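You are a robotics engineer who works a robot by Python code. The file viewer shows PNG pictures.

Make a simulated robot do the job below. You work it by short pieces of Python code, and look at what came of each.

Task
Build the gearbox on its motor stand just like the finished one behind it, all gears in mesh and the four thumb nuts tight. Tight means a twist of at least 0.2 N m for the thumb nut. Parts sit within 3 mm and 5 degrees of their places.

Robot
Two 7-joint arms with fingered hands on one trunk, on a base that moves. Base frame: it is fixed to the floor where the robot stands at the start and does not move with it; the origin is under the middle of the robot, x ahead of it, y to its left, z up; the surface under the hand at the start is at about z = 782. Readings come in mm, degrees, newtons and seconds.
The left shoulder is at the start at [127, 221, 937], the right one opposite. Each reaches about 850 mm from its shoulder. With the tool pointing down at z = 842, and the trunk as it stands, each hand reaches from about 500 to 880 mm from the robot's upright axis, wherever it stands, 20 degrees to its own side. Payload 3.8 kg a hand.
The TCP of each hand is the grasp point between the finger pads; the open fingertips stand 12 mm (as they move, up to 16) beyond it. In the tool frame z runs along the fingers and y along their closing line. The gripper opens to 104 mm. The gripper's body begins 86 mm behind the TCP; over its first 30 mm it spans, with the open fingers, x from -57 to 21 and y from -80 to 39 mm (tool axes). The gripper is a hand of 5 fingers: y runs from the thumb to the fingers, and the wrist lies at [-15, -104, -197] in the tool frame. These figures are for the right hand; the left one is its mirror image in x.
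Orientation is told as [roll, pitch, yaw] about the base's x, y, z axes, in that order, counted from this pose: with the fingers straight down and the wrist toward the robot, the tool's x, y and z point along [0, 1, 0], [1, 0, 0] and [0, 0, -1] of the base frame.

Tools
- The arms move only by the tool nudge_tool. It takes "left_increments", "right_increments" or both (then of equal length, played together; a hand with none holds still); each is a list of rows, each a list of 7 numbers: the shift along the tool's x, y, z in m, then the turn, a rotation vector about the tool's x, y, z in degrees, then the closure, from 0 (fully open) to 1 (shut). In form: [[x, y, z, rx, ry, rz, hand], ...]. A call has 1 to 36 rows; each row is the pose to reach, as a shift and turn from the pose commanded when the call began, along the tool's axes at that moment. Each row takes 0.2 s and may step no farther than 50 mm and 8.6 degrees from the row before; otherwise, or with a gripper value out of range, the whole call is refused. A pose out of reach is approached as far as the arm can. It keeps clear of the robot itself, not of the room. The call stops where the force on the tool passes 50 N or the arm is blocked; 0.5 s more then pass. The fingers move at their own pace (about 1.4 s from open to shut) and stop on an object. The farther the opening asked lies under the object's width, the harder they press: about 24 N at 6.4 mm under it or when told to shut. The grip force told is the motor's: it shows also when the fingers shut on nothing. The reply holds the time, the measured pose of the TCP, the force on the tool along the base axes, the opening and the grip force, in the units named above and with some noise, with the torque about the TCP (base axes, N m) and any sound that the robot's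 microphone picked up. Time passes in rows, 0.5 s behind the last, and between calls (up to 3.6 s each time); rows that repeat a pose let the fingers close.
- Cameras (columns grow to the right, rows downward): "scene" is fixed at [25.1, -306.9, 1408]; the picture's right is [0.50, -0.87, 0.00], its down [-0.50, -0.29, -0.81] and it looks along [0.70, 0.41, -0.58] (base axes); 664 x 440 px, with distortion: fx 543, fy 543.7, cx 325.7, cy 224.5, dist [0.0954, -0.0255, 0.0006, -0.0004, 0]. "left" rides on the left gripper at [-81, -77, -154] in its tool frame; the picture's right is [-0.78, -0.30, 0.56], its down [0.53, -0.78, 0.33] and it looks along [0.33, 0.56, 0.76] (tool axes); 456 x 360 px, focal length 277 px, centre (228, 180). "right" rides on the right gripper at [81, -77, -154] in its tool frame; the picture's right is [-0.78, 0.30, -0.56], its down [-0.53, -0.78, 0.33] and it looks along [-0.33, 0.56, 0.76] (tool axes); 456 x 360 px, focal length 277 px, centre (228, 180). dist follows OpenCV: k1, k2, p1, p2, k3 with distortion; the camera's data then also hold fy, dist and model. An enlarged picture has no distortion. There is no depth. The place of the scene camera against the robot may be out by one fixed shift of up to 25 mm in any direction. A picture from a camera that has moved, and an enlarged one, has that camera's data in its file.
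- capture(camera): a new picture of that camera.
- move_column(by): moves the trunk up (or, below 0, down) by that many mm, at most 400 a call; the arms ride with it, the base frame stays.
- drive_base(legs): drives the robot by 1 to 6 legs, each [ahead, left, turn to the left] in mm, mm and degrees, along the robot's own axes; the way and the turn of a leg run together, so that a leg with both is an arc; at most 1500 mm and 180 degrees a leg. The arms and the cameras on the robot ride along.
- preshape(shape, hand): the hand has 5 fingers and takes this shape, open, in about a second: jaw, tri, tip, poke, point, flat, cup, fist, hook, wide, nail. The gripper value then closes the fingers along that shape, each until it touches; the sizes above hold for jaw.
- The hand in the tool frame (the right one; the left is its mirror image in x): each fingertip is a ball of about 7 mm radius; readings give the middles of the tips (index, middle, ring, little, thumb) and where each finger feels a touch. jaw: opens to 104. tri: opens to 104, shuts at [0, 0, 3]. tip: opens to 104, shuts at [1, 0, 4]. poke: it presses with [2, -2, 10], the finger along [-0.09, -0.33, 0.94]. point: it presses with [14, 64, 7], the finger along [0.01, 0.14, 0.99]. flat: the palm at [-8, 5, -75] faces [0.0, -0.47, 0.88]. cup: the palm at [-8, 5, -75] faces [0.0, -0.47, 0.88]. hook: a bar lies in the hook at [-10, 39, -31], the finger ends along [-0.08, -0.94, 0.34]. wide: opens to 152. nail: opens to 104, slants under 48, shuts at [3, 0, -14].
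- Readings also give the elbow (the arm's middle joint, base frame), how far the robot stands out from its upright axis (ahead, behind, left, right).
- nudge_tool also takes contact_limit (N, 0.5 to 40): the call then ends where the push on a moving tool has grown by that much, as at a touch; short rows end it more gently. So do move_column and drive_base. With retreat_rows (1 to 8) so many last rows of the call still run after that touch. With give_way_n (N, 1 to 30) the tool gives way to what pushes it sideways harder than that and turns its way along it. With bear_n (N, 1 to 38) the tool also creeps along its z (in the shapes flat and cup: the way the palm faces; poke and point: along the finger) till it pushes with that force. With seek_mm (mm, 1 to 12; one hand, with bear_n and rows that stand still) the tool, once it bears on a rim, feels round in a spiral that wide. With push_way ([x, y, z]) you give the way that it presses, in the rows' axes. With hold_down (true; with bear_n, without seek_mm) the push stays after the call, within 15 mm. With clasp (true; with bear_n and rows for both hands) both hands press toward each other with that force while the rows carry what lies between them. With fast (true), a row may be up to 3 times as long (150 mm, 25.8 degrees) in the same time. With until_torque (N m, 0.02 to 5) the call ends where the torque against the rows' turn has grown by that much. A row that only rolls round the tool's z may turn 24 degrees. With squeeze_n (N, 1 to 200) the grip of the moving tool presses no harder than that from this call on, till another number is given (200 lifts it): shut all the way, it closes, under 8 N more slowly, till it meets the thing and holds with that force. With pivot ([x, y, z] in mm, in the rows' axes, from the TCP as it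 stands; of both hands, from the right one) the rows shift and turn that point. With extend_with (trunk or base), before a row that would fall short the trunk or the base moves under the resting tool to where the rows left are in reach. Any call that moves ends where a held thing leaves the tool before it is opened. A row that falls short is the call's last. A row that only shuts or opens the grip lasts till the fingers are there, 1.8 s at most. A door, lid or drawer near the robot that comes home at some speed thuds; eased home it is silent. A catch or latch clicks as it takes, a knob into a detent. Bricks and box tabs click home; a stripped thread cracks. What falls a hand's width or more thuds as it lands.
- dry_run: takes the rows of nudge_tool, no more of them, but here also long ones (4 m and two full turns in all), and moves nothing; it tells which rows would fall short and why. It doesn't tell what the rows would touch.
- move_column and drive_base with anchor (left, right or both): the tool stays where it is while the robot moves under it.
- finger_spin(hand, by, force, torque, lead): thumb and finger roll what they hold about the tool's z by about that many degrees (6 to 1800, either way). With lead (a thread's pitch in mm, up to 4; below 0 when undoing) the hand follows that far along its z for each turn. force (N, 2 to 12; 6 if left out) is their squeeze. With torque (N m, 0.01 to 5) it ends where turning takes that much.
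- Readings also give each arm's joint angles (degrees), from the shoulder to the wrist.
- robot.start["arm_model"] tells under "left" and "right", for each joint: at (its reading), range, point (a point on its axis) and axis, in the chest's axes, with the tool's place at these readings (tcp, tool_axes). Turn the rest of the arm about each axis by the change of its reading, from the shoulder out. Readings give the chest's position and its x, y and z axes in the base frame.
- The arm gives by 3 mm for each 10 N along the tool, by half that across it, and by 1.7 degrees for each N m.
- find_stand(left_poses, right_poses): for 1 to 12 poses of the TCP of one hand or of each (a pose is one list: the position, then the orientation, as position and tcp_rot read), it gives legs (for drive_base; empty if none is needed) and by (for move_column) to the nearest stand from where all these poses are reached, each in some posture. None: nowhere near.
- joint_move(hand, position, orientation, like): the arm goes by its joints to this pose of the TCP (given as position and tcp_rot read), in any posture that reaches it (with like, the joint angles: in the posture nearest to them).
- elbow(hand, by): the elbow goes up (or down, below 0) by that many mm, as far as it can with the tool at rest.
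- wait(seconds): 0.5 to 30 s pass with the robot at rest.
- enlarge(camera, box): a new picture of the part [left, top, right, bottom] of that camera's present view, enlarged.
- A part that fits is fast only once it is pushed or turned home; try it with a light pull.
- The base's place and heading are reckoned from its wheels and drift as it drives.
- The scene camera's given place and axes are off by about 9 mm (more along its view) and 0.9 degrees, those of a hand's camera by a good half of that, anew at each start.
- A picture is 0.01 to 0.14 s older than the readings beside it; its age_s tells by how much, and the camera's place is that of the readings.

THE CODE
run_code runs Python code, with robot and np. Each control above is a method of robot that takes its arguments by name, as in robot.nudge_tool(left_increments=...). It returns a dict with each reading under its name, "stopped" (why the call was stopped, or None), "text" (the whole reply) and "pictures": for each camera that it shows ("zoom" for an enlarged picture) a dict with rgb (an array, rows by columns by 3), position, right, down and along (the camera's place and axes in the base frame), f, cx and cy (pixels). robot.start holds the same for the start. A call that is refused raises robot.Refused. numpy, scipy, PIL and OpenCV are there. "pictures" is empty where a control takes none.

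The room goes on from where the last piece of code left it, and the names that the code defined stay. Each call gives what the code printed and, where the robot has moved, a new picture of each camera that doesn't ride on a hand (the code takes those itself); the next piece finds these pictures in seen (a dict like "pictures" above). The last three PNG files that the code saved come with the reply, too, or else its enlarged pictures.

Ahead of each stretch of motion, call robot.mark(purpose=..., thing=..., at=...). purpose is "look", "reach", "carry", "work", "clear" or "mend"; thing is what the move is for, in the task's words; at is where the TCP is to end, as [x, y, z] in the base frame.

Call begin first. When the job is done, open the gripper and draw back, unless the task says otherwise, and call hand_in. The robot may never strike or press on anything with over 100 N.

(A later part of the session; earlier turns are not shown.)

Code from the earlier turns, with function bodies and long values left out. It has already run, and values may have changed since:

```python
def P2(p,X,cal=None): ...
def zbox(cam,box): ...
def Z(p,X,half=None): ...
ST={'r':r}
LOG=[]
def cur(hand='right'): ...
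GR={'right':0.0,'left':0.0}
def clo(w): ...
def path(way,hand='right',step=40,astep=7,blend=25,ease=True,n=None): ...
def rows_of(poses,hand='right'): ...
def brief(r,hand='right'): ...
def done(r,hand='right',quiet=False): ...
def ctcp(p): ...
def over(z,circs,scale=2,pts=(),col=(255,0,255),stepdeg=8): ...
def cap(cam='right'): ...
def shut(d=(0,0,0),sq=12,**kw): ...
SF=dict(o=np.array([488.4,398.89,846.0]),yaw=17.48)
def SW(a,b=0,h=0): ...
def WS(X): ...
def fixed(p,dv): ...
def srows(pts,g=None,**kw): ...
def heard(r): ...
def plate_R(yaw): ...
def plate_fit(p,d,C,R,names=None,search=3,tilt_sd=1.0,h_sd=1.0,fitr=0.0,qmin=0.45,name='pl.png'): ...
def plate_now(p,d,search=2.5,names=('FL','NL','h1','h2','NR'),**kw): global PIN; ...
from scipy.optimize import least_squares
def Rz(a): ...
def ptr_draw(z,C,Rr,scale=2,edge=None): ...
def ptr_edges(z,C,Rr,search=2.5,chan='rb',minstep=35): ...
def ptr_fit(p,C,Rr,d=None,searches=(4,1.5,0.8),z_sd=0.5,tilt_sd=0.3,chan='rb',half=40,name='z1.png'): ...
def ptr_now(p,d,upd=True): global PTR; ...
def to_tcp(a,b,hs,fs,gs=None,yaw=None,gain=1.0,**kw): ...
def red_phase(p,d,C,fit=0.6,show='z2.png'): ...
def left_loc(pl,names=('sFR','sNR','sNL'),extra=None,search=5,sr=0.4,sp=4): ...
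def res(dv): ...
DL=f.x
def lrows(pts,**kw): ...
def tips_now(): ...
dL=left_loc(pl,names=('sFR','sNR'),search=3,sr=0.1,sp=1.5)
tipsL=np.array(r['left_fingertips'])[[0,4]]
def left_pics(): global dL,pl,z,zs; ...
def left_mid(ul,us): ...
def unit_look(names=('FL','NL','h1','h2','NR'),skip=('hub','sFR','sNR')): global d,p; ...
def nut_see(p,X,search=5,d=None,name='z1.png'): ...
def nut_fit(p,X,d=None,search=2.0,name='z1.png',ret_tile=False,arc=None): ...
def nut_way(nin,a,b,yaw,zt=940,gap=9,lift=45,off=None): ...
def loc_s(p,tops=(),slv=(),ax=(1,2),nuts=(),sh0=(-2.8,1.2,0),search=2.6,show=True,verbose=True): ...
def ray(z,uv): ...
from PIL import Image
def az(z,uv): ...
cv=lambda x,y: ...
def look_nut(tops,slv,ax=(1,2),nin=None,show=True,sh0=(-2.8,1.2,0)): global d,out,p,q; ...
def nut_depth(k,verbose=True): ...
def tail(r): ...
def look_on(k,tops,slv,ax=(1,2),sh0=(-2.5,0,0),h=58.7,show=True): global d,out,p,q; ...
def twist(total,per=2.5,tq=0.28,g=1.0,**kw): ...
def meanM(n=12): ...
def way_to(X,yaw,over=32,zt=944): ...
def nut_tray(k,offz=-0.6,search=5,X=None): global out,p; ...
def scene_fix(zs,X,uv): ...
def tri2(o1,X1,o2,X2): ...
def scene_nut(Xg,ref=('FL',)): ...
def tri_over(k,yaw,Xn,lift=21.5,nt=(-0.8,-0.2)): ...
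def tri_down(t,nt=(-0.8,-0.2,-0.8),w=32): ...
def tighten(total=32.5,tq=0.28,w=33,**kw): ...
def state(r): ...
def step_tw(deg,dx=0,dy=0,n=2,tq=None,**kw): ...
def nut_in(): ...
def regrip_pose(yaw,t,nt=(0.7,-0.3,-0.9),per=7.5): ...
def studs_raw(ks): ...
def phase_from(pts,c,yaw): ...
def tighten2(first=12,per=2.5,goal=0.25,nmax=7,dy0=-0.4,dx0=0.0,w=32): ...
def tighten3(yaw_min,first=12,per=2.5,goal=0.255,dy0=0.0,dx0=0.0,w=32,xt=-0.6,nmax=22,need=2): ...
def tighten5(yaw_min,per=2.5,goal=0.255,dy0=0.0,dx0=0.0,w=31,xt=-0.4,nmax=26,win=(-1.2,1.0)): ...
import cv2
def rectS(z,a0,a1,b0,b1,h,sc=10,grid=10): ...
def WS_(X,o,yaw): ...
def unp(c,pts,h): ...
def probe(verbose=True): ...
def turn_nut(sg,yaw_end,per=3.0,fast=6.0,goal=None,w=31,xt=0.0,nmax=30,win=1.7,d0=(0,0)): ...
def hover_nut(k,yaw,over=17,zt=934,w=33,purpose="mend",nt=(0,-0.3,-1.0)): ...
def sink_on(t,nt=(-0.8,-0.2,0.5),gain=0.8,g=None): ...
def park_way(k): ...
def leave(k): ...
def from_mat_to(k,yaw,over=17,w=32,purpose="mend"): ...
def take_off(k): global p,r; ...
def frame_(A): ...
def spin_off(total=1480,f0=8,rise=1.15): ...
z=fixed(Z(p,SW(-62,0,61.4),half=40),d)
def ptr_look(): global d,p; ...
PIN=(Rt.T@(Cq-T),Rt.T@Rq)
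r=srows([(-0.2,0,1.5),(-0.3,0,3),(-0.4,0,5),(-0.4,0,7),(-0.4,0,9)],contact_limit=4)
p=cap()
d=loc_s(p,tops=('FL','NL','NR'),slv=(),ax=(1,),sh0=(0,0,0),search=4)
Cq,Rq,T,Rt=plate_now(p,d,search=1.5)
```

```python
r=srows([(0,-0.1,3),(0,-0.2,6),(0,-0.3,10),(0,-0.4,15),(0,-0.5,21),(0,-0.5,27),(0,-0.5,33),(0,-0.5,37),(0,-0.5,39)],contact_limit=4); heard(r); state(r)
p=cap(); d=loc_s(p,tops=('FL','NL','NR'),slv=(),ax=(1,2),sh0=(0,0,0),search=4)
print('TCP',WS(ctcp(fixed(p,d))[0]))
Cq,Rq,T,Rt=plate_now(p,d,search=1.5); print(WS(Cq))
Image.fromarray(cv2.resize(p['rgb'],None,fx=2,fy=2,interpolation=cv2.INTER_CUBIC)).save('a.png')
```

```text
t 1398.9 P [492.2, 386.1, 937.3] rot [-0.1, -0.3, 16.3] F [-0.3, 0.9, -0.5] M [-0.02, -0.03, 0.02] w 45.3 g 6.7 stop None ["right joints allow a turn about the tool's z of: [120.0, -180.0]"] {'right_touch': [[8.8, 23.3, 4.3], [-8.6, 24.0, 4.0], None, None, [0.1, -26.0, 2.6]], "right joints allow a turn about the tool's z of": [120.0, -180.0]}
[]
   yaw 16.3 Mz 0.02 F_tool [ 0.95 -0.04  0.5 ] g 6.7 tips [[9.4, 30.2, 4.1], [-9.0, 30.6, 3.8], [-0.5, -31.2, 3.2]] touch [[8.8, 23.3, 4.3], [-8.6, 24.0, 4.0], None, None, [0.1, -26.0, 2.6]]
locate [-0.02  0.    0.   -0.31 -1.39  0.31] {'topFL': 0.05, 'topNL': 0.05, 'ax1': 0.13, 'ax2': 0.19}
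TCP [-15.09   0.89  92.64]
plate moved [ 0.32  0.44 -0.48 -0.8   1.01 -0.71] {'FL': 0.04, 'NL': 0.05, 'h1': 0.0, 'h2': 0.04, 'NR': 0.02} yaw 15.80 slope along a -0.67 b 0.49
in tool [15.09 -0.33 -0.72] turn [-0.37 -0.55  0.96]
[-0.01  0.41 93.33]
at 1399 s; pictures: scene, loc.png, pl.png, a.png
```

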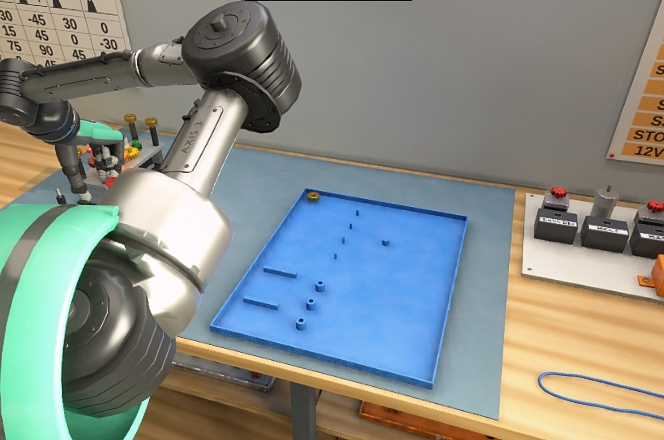

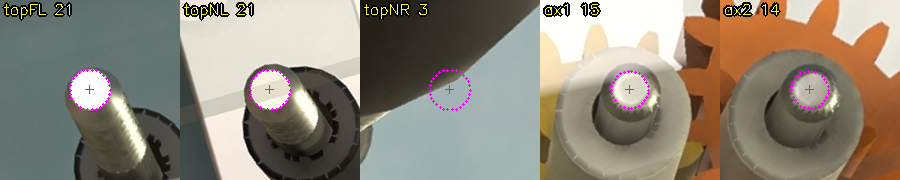

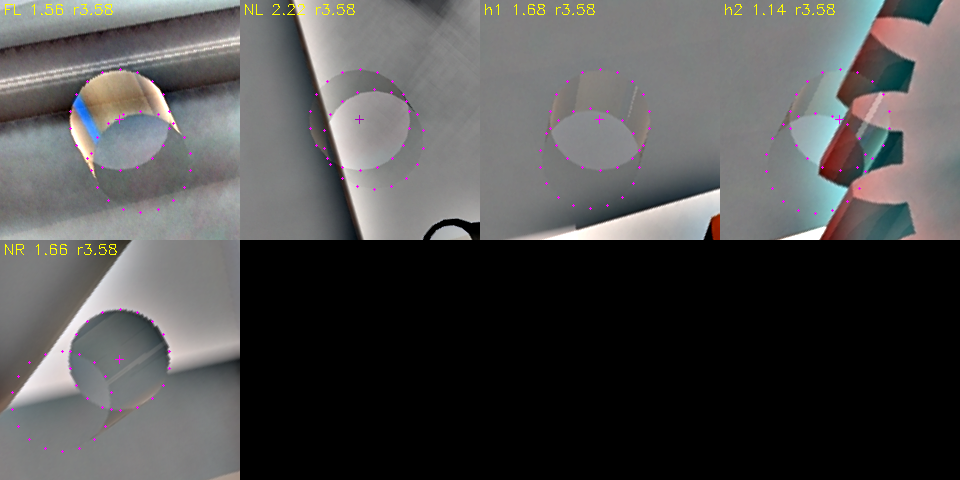

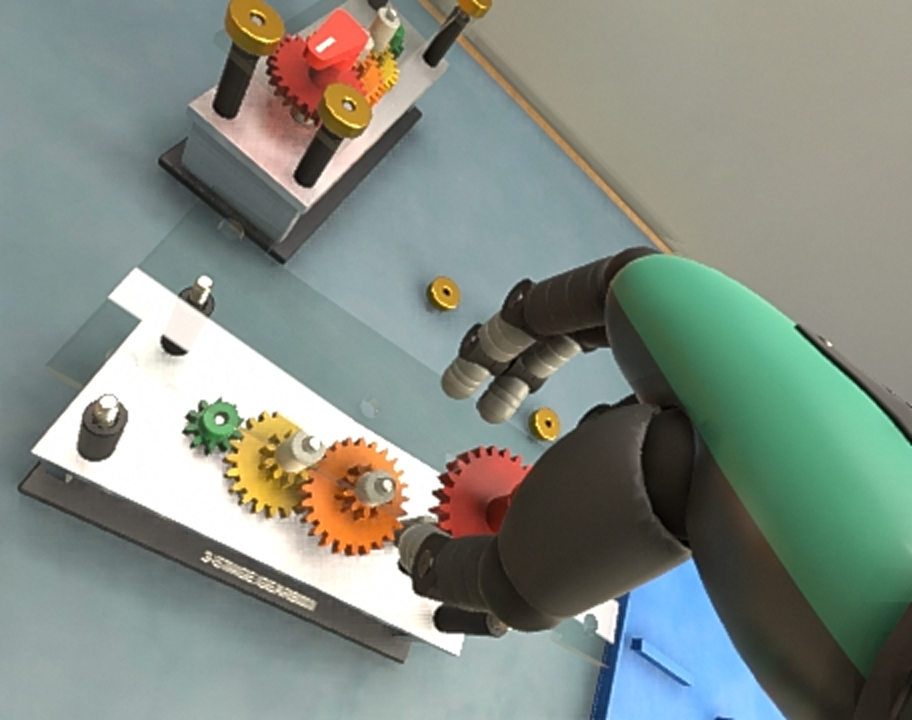

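```python
A3t=SW(-49.15,0,45.4); print(A3t,DL,tipsL)
zs=zbox('scene',[55,165,165,238]); Image.fromarray(cv2.resize(zs['rgb'],None,fx=1.5,fy=1.5,interpolation=cv2.INTER_CUBIC)).save('b.png')
P0=cur()[0]; PR_BACK=P0.copy()
n=15
psR=path([(P0+[3,-10,2],None,1.0),(np.array([567,143,939.]),None,1.0)],'right',n=12,blend=10); psR+=[psR[-1]]*(n-12)
Lh=np.array([A3t[0]-1.0,A3t[1]-0.9,0])
psL=path([(np.array([330,570,1020.]),24,clo(60)),(Lh+[-8,12,950],SF['yaw'],clo(18)),(Lh+[0,0,925],SF['yaw'],clo(18))],'left',n=n,blend=40)
rR=rows_of(psR,'right'); rL=rows_of(psL,'left')
for a_,b_ in zip(psR,psL): print(a_[0],b_[0],round(b_[2],2))
print(robot.dry_run(left_increments=rL,right_increments=rR)['text'])
```

```text
[502.11 355.96 891.04] [2.12 2.78 0.53] [[ -0.9  15.    4.3]
 [  0.1 -17.3   2.7]]
[495.02 376.72 938.93] [ 234.29  646.35 1039.45] 0.04
[501.22 356.56 939.27] [ 255.74  629.24 1035.09] 0.13
[508.53 332.83 939.24] [ 280.97  609.11 1029.96] 0.23
[515.84 309.1  939.21] [ 306.12  588.9  1024.78] 0.33
[523.15 285.37 939.18] [ 329.74  567.22 1018.54] 0.41
[530.45 261.64 939.15] [ 351.07  543.68 1010.91] 0.47
[537.76 237.92 939.12] [ 370.9   519.12 1002.45] 0.52
[545.07 214.19 939.09] [390.67 494.52 993.96] 0.57
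[552.38 190.46 939.06] [410.44 469.92 985.48] 0.62
[559.69 166.73 939.03] [430.21 445.32 976.99] 0.67
[564.81 150.12 939.01] [449.99 420.72 968.51] 0.72
[567. 143. 939.] [469.76 396.12 960.01] 0.77
[567. 143. 939.] [488.87 372.07 949.03] 0.81
[567. 143. 939.] [498.4  359.14 933.49] 0.83
[567. 143. 939.] [501.11 355.06 925.  ] 0.83
every row is in reach
left fingertips at the last pose, as now bent (base frame): [[553.0, 370.0, 923.0], [494.0, 362.0, 973.0], [487.0, 377.0, 981.0], [482.0, 388.0, 988.0], [443.0, 338.0, 924.0]]
right fingertips at the last pose, as now bent (base frame): [[592.0, 159.0, 934.0], [597.0, 142.0, 934.0], [569.0, 117.0, 1003.0], [570.0, 106.0, 1008.0], [536.0, 134.0, 935.0]]
at 1399 s; pictures: scene, b.png
```

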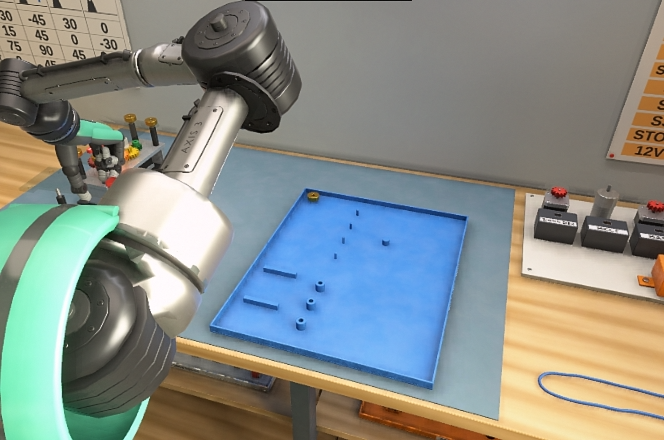

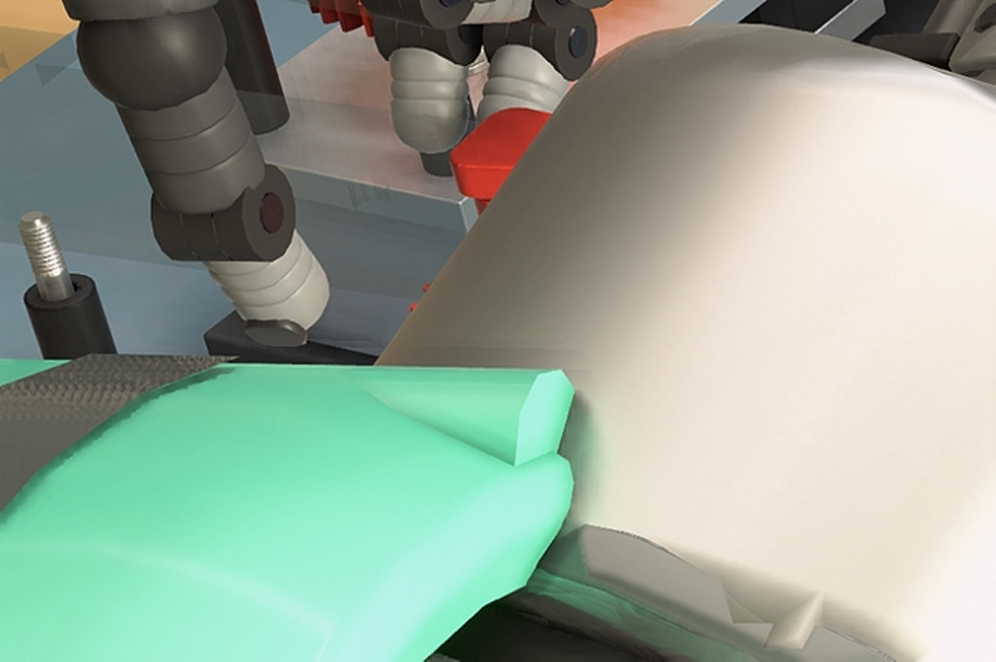

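```python
pl=cap('left'); Image.fromarray(cv2.resize(pl['rgb'],None,fx=2,fy=2,interpolation=cv2.INTER_CUBIC)).save('a.png')
uv=P2(pl,A3t); print(uv)
z=Z(pl,A3t,half=70); Image.fromarray(cv2.resize(z['rgb'],None,fx=2,fy=2,interpolation=cv2.INTER_CUBIC)).save('z1.png')
z=Z(p,SW(-49,0,30),half=40); Image.fromarray(cv2.resize(z['rgb'],None,fx=2,fy=2,interpolation=cv2.INTER_CUBIC)).save('z2.png')
```

```text
[634.54 -60.69]
Traceback (most recent call last):
  File "code434", line 3, in <module>
    z=Z(pl,A3t,half=70); Image.fromarray(cv2.resize(z['rgb'],None,fx=2,fy=2,interpolation=cv2.INTER_CUBIC)).save('z1.png')
                                                    ~^^^^^^^
TypeError: 'NoneType' object is not subscriptable
at 1399 s; pictures: a.png
```

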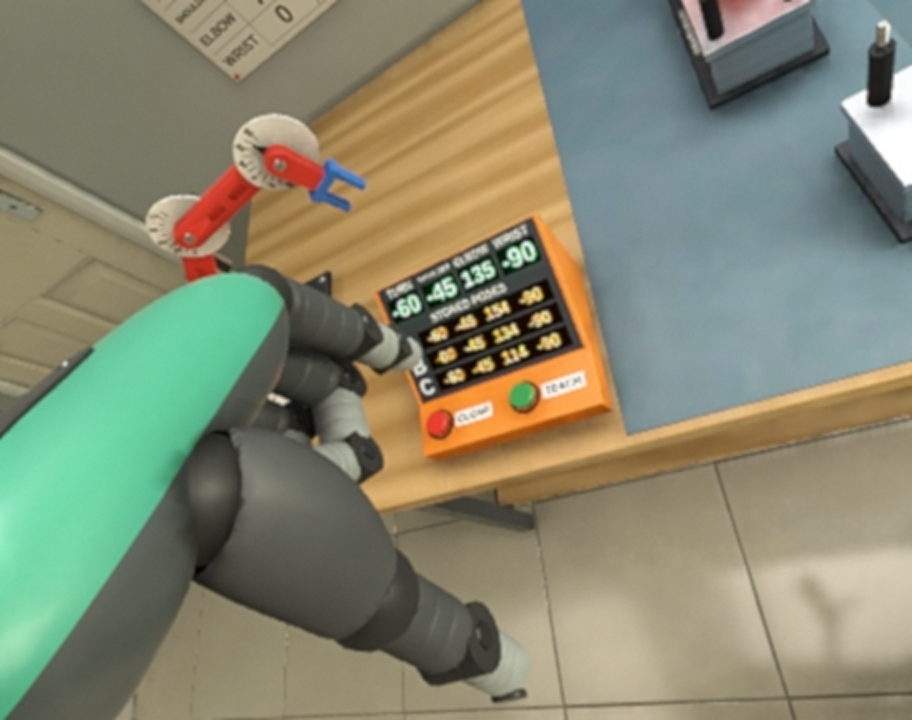

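```python
z=fixed(zbox('right',[175,235,265,306]),d)
im=over(z,[(SW(-49.15,0,45.4),3.0),(SW(-49.15,0,21),3.0),(SW(-49.15,0,0),3.0)],stepdeg=20)
Image.fromarray(im).save('z2.png')
```

```text
at 1399 s; pictures: z2.png
```

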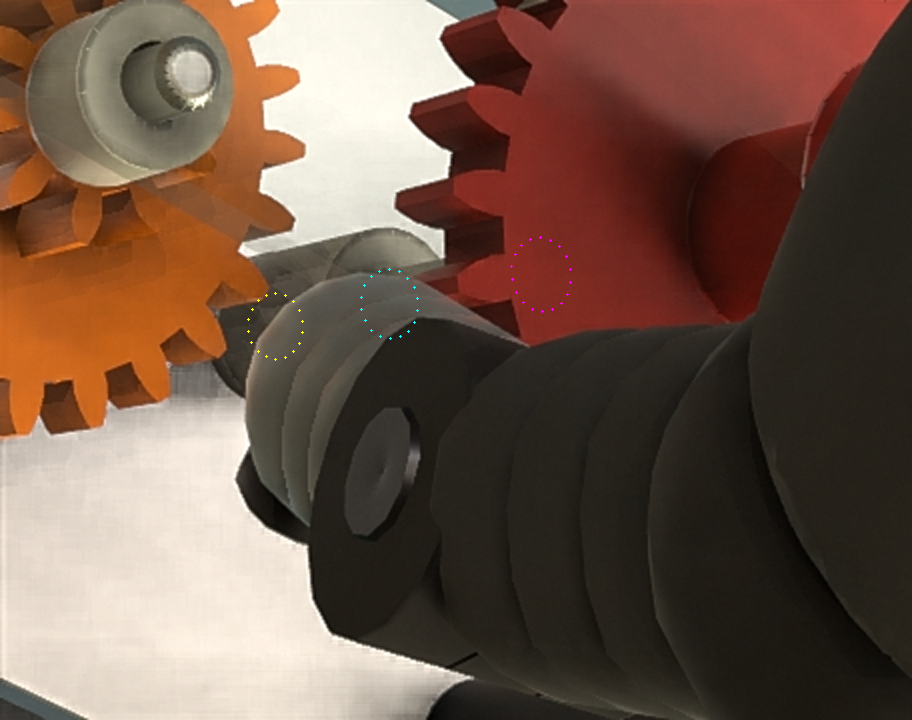

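```python
robot.mark(purpose='mend',thing='cover plate with red gear',at=[567.0,143.0,939.0])
r=srows([(-3,0,0.5),(-8,0,1),(-13,0,1.5),(-18,0,1.5),(-23,0,1.5)],contact_limit=3); heard(r)
p=cap(); d=loc_s(p,tops=('FL','NL'),slv=(),ax=(1,2),sh0=(0,0,0),search=4)
z=fixed(Z(p,SW(-49.15,0,30),half=30),d)
im=over(z,[(SW(-49.15,0,45.4),3.0),(SW(-49.15,0,21),3.0),(SW(-49.15,0,0),3.0)],stepdeg=20)
Image.fromarray(im).save('z2.png')
```

```text
t 1400.4 P [498.7, 364.8, 938.2] rot [-0.1, -0.3, 16.3] F [-0.3, 0.1, -0.7] M [0.02, -0.01, 0.01] w 45.4 g 6.6 stop None ["right joints allow a turn about the tool's z of: [120.0, -190.0]"] {'right_touch': [[8.6, 23.8, 4.1], [-9.6, 24.9, 4.4], None, None, [-1.3, -24.4, 2.9]], "right joints allow a turn about the tool's z of": [120.0, -190.0]}
[]
locate [-0.1   0.06  0.09  0.84 -1.1   1.04] {'topFL': 0.05, 'topNL': 0.07, 'ax1': 0.13, 'ax2': 0.19}
at 1400 s; pictures: scene, loc.png, z2.png
```

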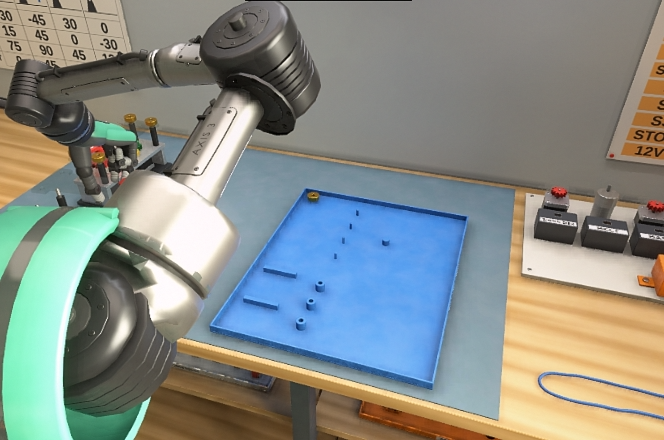

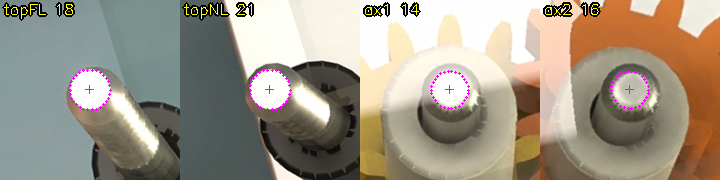

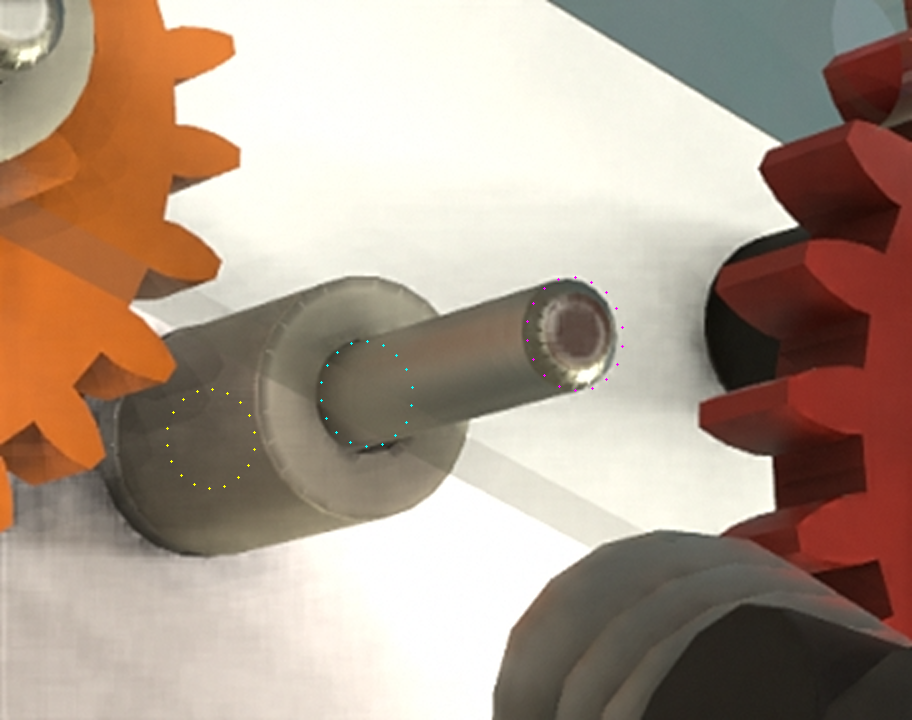

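```python
n=15
psR=path([(np.array([567,143,939.]),None,1.0)],'right',n=11,blend=10); psR+=[psR[-1]]*(n-11)
psL=path([(np.array([330,570,1020.]),24,clo(60)),(Lh+[-8,12,950],SF['yaw'],clo(18)),(Lh+[0,0,925],SF['yaw'],clo(18))],'left',n=n,blend=40)
psL+=[(Lh+[0,0,914],psL[-1][1],clo(18)),(Lh+[0,0,908],psL[-1][1],clo(18))]; psR+=[psR[-1]]*2
rR=rows_of(psR,'right'); rL=rows_of(psL,'left')
robot.mark(purpose='mend',thing='axle of the red gear',at=[float(x) for x in Lh+[0,0,908]])
r=done(robot.nudge_tool(left_increments=rL,right_increments=rR)); GR['left']=rL[-1][6]; brief(r,'left'); print(r['left_fingertips'])
tipsL=np.array(r['left_fingertips'])[[0,4]]
left_pics()
```

```text
t 1404.3 P [563.8, 141.2, 938.8] rot [-0.1, -0.3, 16.3] F [-0.4, -0.2, -1.2] M [0.01, 0.0, -0.01] w 45.2 g 6.7 stop None ["left joints allow a turn about the tool's z of: [150.0, -130.0]", "right joints allow a turn about the tool's z of: [120.0, -220.0]"] {'right_touch': [[9.0, 25.0, 4.1], [-9.4, 25.3, 3.2], None, None, [0.2, -25.6, 3.1]], "right joints allow a turn about the tool's z of": [120.0, -220.0]}
t 1404.3 P [500.9, 353.8, 907.1] rot [0.1, -0.1, 16.0] F [0.4, 0.5, -0.1] M [0.03, -0.01, 0.0] w 16.6 g 0.1 stop None ["left joints allow a turn about the tool's z of: [150.0, -130.0]", "right joints allow a turn about the tool's z of: [120.0, -220.0]"] {"left joints allow a turn about the tool's z of": [150.0, -130.0]}
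[[-0.5, 16.1, 4.7], [9.0, -4.0, -47.2], [24.4, -7.0, -55.6], [36.3, -7.9, -61.0], [-0.9, -16.9, 3.1]]
left locate [ 0.01  0.    0.04 -1.43  0.12 -0.24] [0.11 0.12]
left px [283.2 191.5]
left px [391.99 540.78]
scene px [503.32 314.07]
scene px [373.72 436.9 ]
at 1404 s; pictures: scene, loc.png, z1.png, z2.png
```

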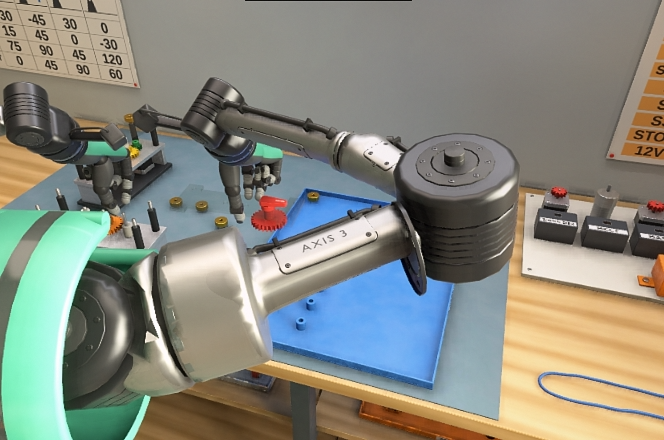

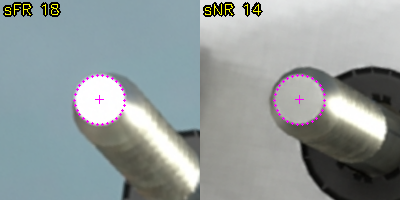

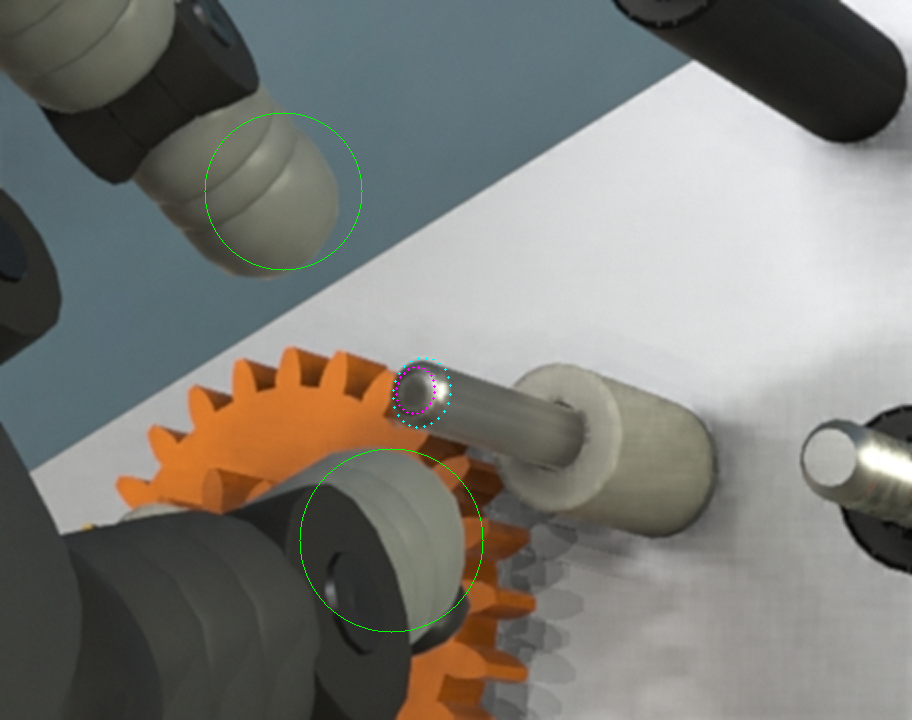

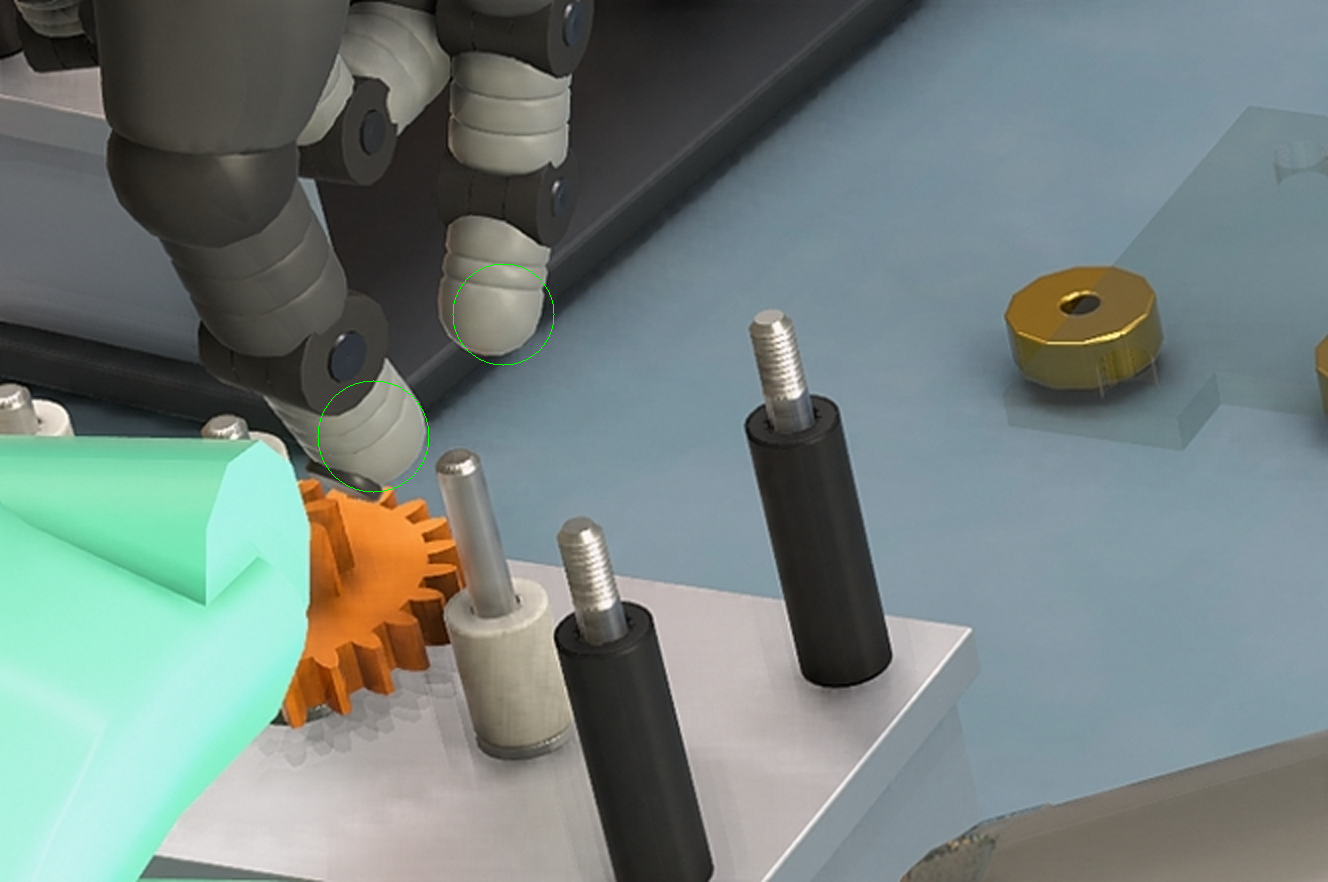

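```python
print(P2(zs,A3t)*2+[9,-53], P2(zs,SW(-85,26,57.35))*2+[9,-53],P2(zs,SW(-85,-26,57.35))*2+[9,-53])
B=left_mid([(261,200),(375,540)],[(492,305),(372,431)])
print(tips_now())
```

```text
[454.75 453.3 ] [768.99 313.44] [574.85 524.91]
offset [2.16 4.34 1.05] middle [-48.02   1.12  58.61] [ 1.2  -1.7   0.73  0.73 -0.83  0.75 -1.94 -0.2 ]
[-49.5    0.65  58.08]
at 1404 s; pictures: none, as the robot has not moved
```

```python
DL=np.array([2.16,4.34,1.05])
r=lrows([(-0.6,-0.5,-5),(-1.1,-1.0,-11),(-1.1,-1.0,-17),(-1.1,-1.0,-21),(-1.1,-1.0,-22.8)],contact_limit=3); heard(r)
tipsL=np.array(r['left_fingertips'])[[0,4]]; print(tipsL,tips_now())
left_pics()
```

```text
t 1405.9 P [499.6, 351.8, 885.1] rot [0.1, -0.1, 16.0] F [0.6, 0.0, -0.4] M [-0.01, -0.03, -0.03] w 16.6 g 0.1 stop None ["left joints allow a turn about the tool's z of: [150.0, -130.0]"] {"left joints allow a turn about the tool's z of": [150.0, -130.0]}
[]
[[ -0.5  16.1   4.7]
 [ -0.9 -16.9   3.1]] [-49.57  -0.69  36.61]
left locate [-0.    0.01  0.02 -0.29  0.42  0.38] [0.07 0.07]
left px [265.34 187.45]
left px [372.35 535.33]
scene px [531.19 447.09]
scene px [404.09 572.36]
at 1406 s; pictures: scene, loc.png, z1.png, z2.png
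```

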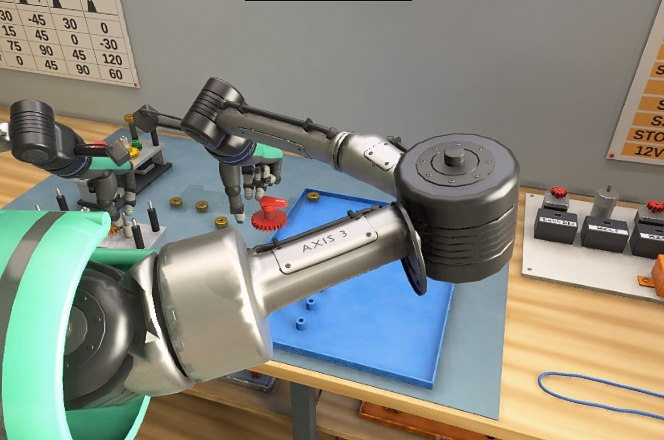

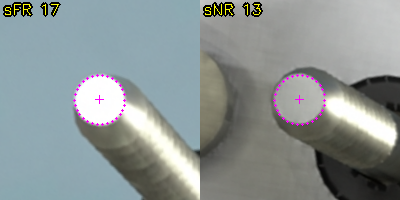

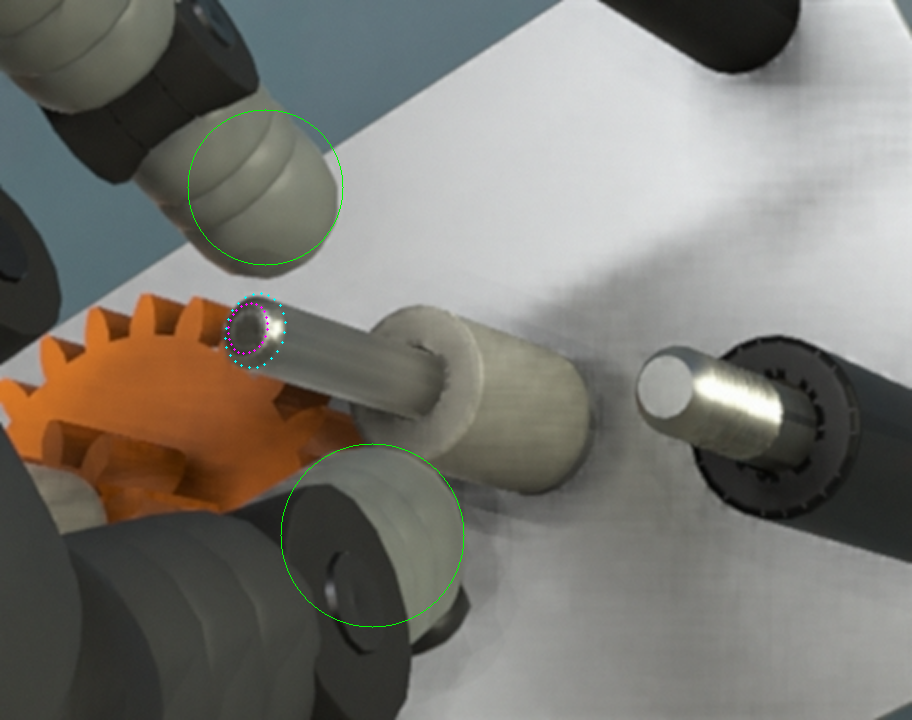

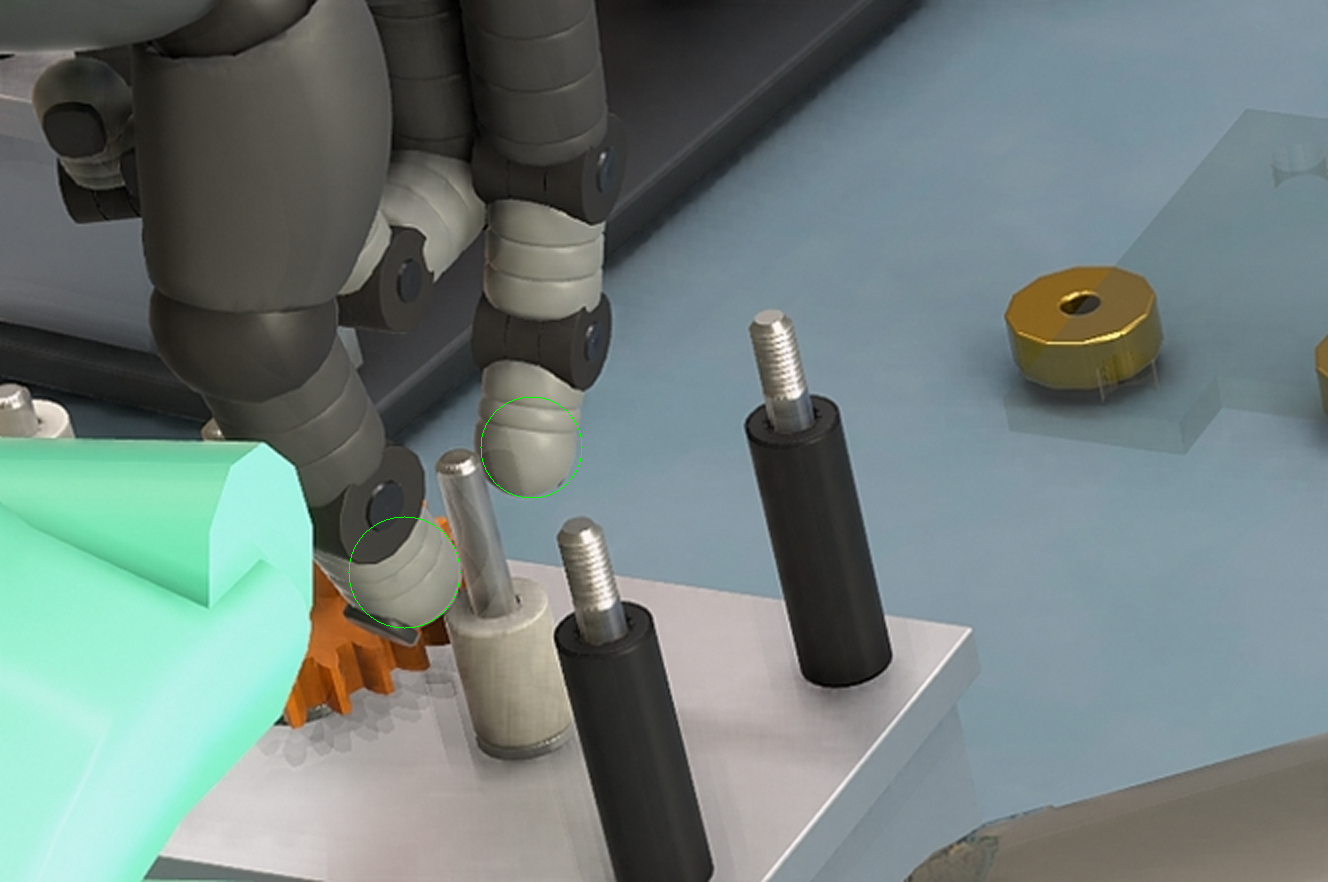

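```python
B=left_mid([(261,200),(375,540)],[(528,447),(404,572)])
B=left_mid([(261,200),(375,540)],[(526,444),(402,569)])
for l in LOG:
    if 525<l['clock']<533: print(l['clock'],l['left_fingertips'],l.get('left_touch'),l['left_gripper_force'])
```

```text
offset [1.5  4.24 1.33] middle [-49.49  -1.35  36.89] [ 1.04 -1.77 -0.07  0.26 -0.81  0.88 -0.97  0.36]
offset [1.25 3.83 2.07] middle [-49.8   -1.7   37.62] [ 0.77 -1.84  0.38  0.37 -0.97  1.27 -0.55  0.48]
525.8 [[-0.9, 15.0, 4.3], [9.7, -3.9, -47.8], [25.4, -7.0, -55.2], [36.4, -8.1, -62.0], [0.1, -17.3, 2.7]] None 0.0
527.5 [[-0.7, 8.3, 3.8], [8.7, -3.8, -51.0], [25.3, -7.3, -59.0], [35.8, -8.0, -64.7], [0.0, -9.6, 2.2]] [[-0.1, 2.5, 3.9], None, None, None, [-0.3, -3.0, 2.5]] 5.9
530.0 [[-0.7, 8.3, 3.8], [8.8, -2.8, -58.2], [24.9, -4.3, -64.9], [36.9, -6.7, -69.6], [0.0, -9.6, 2.2]] [[-2.1, 2.1, 3.6], None, None, None, [0.0, -4.0, 3.5]] 6.1
532.9 [[-1.0, 19.3, 4.6], [9.0, -4.0, -47.2], [24.4, -7.0, -55.6], [37.0, -8.8, -61.1], [0.8, -20.3, 2.9]] None 0.2
at 1406 s; pictures: none, as the robot has not moved
```

```python
DL=np.array([1.5,4.24,1.33]); GR['left']=clo(12)
r=lrows([(0.5,1.6,-1.0),(0.5,1.6,-1.0)]); heard(r)
tipsL=np.array(r['left_fingertips'])[[0,4]]; print(tipsL,tips_now())
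left_pics()
```

```text
t 1406.8 P [501.5, 354.6, 885.6] rot [0.1, -0.1, 16.0] F [0.0, 0.2, -0.5] M [0.0, 0.04, -0.01] w 15.7 g 8.0 stop None ["left joints allow a turn about the tool's z of: [150.0, -130.0]"] {'left_touch': [[-1.0, 3.5, 2.0], None, None, None, [-1.0, -2.2, 1.3]], "left joints allow a turn about the tool's z of": [150.0, -130.0]}
[]
[[-2.1  7.9  2.2]
 [-1.1 -8.1  1. ]] [-48.23   1.55  39.69]
left locate [ 0.01  0.    0.02 -1.02 -0.2  -0.09] [0.07 0.07]
left px [268.69 258.19]
left px [305.52 434.34]
scene px [498.43 452.08]
scene px [428.33 508.65]
at 1407 s; pictures: scene, loc.png, z1.png, z2.png
```

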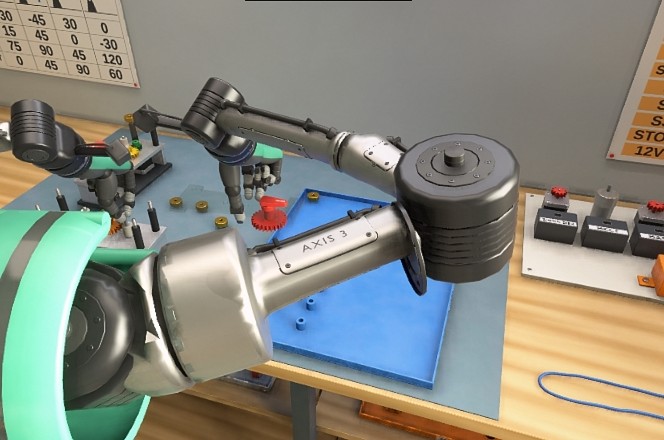

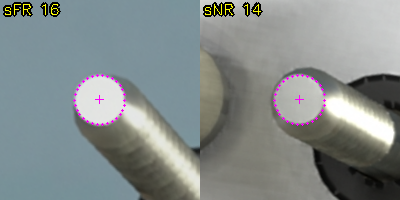

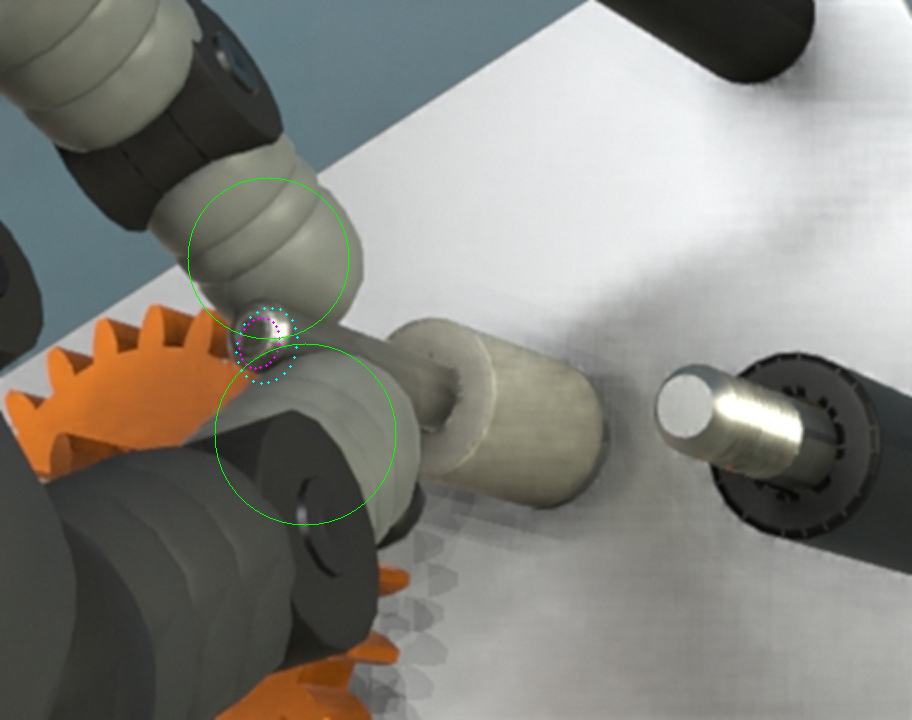

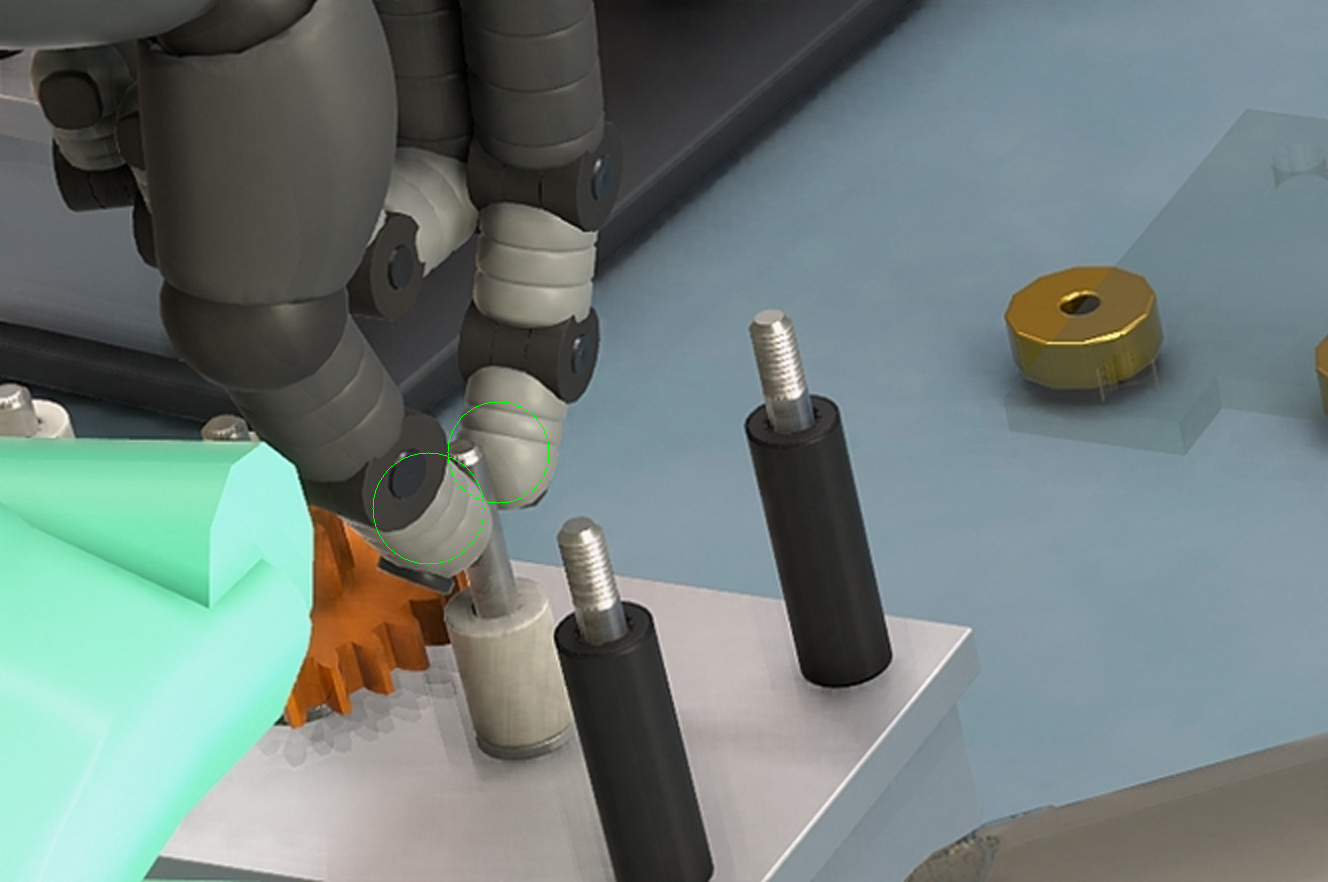

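```python
print(ST['r']['text'][:900])
zl=fixed(Z(pl,A3t,half=8),dL); im=over(zl,[(A3t,2.0),(A3t-[0,0,1],3.0)],stepdeg=15); Image.fromarray(im).save('z1.png'); print(P2(zl,A3t)*2)
zs2=zbox('scene',[110,200,140,225]); Image.fromarray(cv2.resize(zs2['rgb'],None,fx=1.5,fy=1.5,interpolation=cv2.INTER_CUBIC)).save('z2.png'); print(zs2['rgb'].shape,zs['rgb'].shape)
```

```text
clock: 1406.8
left_position: [501.5, 354.6, 885.6]
left_tcp_rot: [0.1, -0.1, 16.0]
left_force: [0.0, 0.2, -0.5]
left_moment: [0.0, 0.04, -0.01]
left_gripper_width: 15.7
left_gripper_force: 8.0
left_shape: tip
left_fingertips: [[-2.1, 7.9, 2.2], [9.4, -3.2, -50.9], [24.5, -7.0, -59.4], [35.6, -8.2, -64.6], [-1.1, -8.1, 1.0]]
left_touch: [[-1.0, 3.5, 2.0], -, -, -, [-1.0, -2.2, 1.3]]
left_joint angles: [87.6, 24.1, -78.5, 104.8, 45.3, -83.5, 66.2]
left_elbow: [168.5, 573.4, 1037.5]
right_position: [563.9, 141.2, 938.8]
right_tcp_rot: [-0.1, -0.3, 16.3]
right_force: [0.2, 0.8, -0.5]
right_moment: [0.02, 0.02, 0.02]
right_gripper_width: 44.8
right_gripper_force: 7.5
right_shape: tri
right_fingertips: [[9.2, 29.3, 4.3], [-9.0, 30.6, 3.8], [-24.8, -4.5, -65.7], [-35.8, -6.0, -69.8], [-0.8, -30.8, 3.1]]
right_touch: [[9.9, 24.3, 3.8], [-8.8, 23.3, 4.2], -, -, [-0.4, -26.0, 3.0]]
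right_joint ang
[497.09 375.29]
(441, 664, 3) (441, 664, 3)
at 1407 s; pictures: z1.png, z2.png
```

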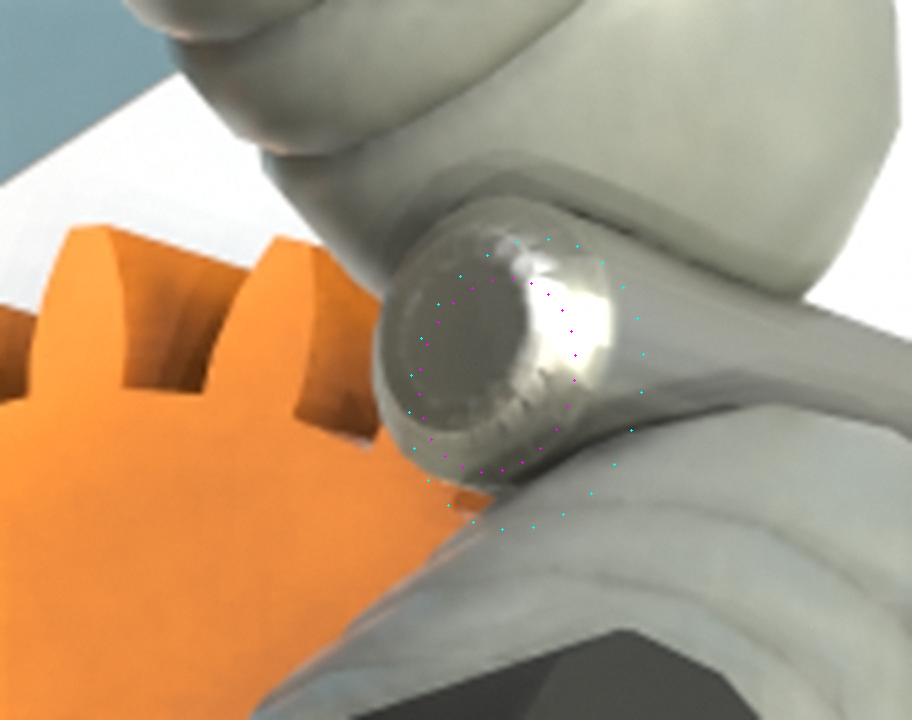

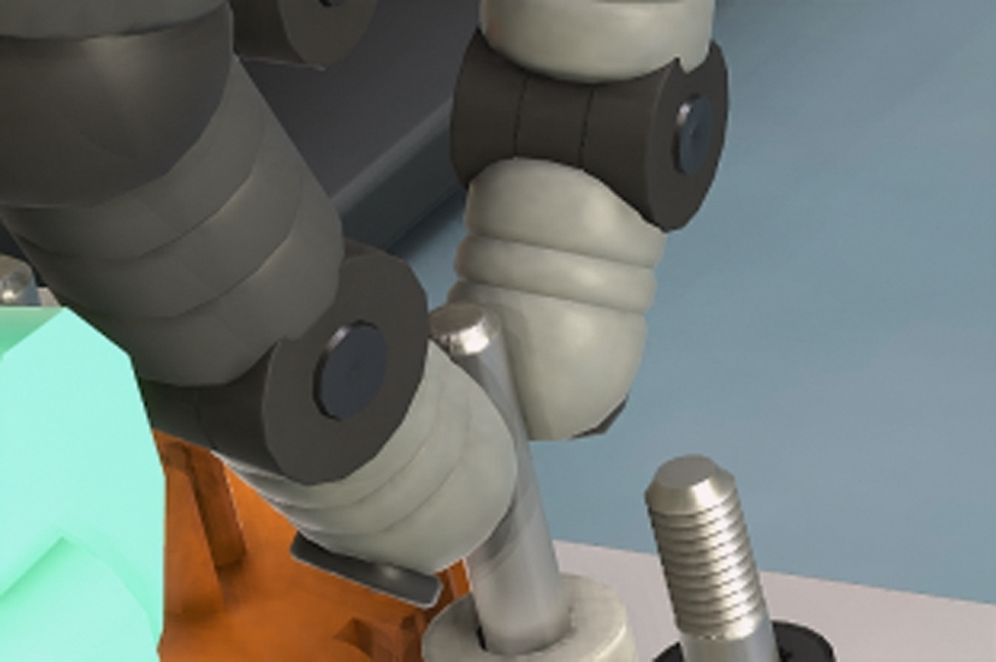

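```python
def res3(x):
    X=SW(-49.15+x[0],x[1],45.4+x[2])
    return np.r_[(P2(zl,X)*2-[461,331])/48/0.1,((P2(zs,X)-P2(zs,A3t))*2-[8.5,-10])/7.4/0.2]
f=least_squares(res3,np.zeros(3)); print(f.x,f.fun)
```

```text
[-0.48  0.63  1.4 ] [ 1.2  -1.28 -3.42 -0.29]
at 1407 s; pictures: none, as the robot has not moved
```

```python
robot.mark(purpose='mend',thing='axle of the red gear',at=[501.2,354.6,882.5])
GR['left']=1.0
r=lrows([(0.3,-0.5,-0.5)]+[(0.3,-0.6,-0.5-0.45*i) for i in range(1,13)],contact_limit=3.0,squeeze_n=6); heard(r); print(r['left_fingertips'])
left_pics()
```

```text
t 1408.8 P [499.7, 354.5, 883.4] rot [0.1, -0.1, 16.0] F [-0.1, 0.4, 1.3] M [0.02, 0.04, -0.02] w 13.3 g 6.2 stop stopped in row 8 (left hand): the force on the tool changed by as much as was asked; the commanded pose now lies on the row's line, as far along as the tool got ["left joints allow a turn about the tool's z of: [150.0, -130.0]", 'heard: snap', "stopped in row 8 (left hand): the force on the tool changed by as much as was asked; the commanded pose now lies on the row's line, as far along as the tool got"] {'left_touch': [[-1.0, 2.5, 2.3], None, None, None, [-0.9, -2.7, 1.2]], "left joints allow a turn about the tool's z of": [150.0, -130.0]}
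['heard: snap', 'stopped in row 8 (left hand): the force on the tool changed by as much as was asked; the c']
[[-0.8, 7.7, 1.8], [7.6, -2.2, -59.4], [25.2, -4.2, -64.6], [36.9, -5.0, -69.5], [-1.1, -8.1, 1.0]]
left locate [-0.01  0.01  0.04 -1.17  1.78  0.31] [0.11 0.12]
left px [280.28 274.41]
left px [317.51 451.06]
scene px [492.51 471.68]
scene px [422.32 528.54]
at 1409 s; pictures: scene, loc.png, z1.png, z2.png
```

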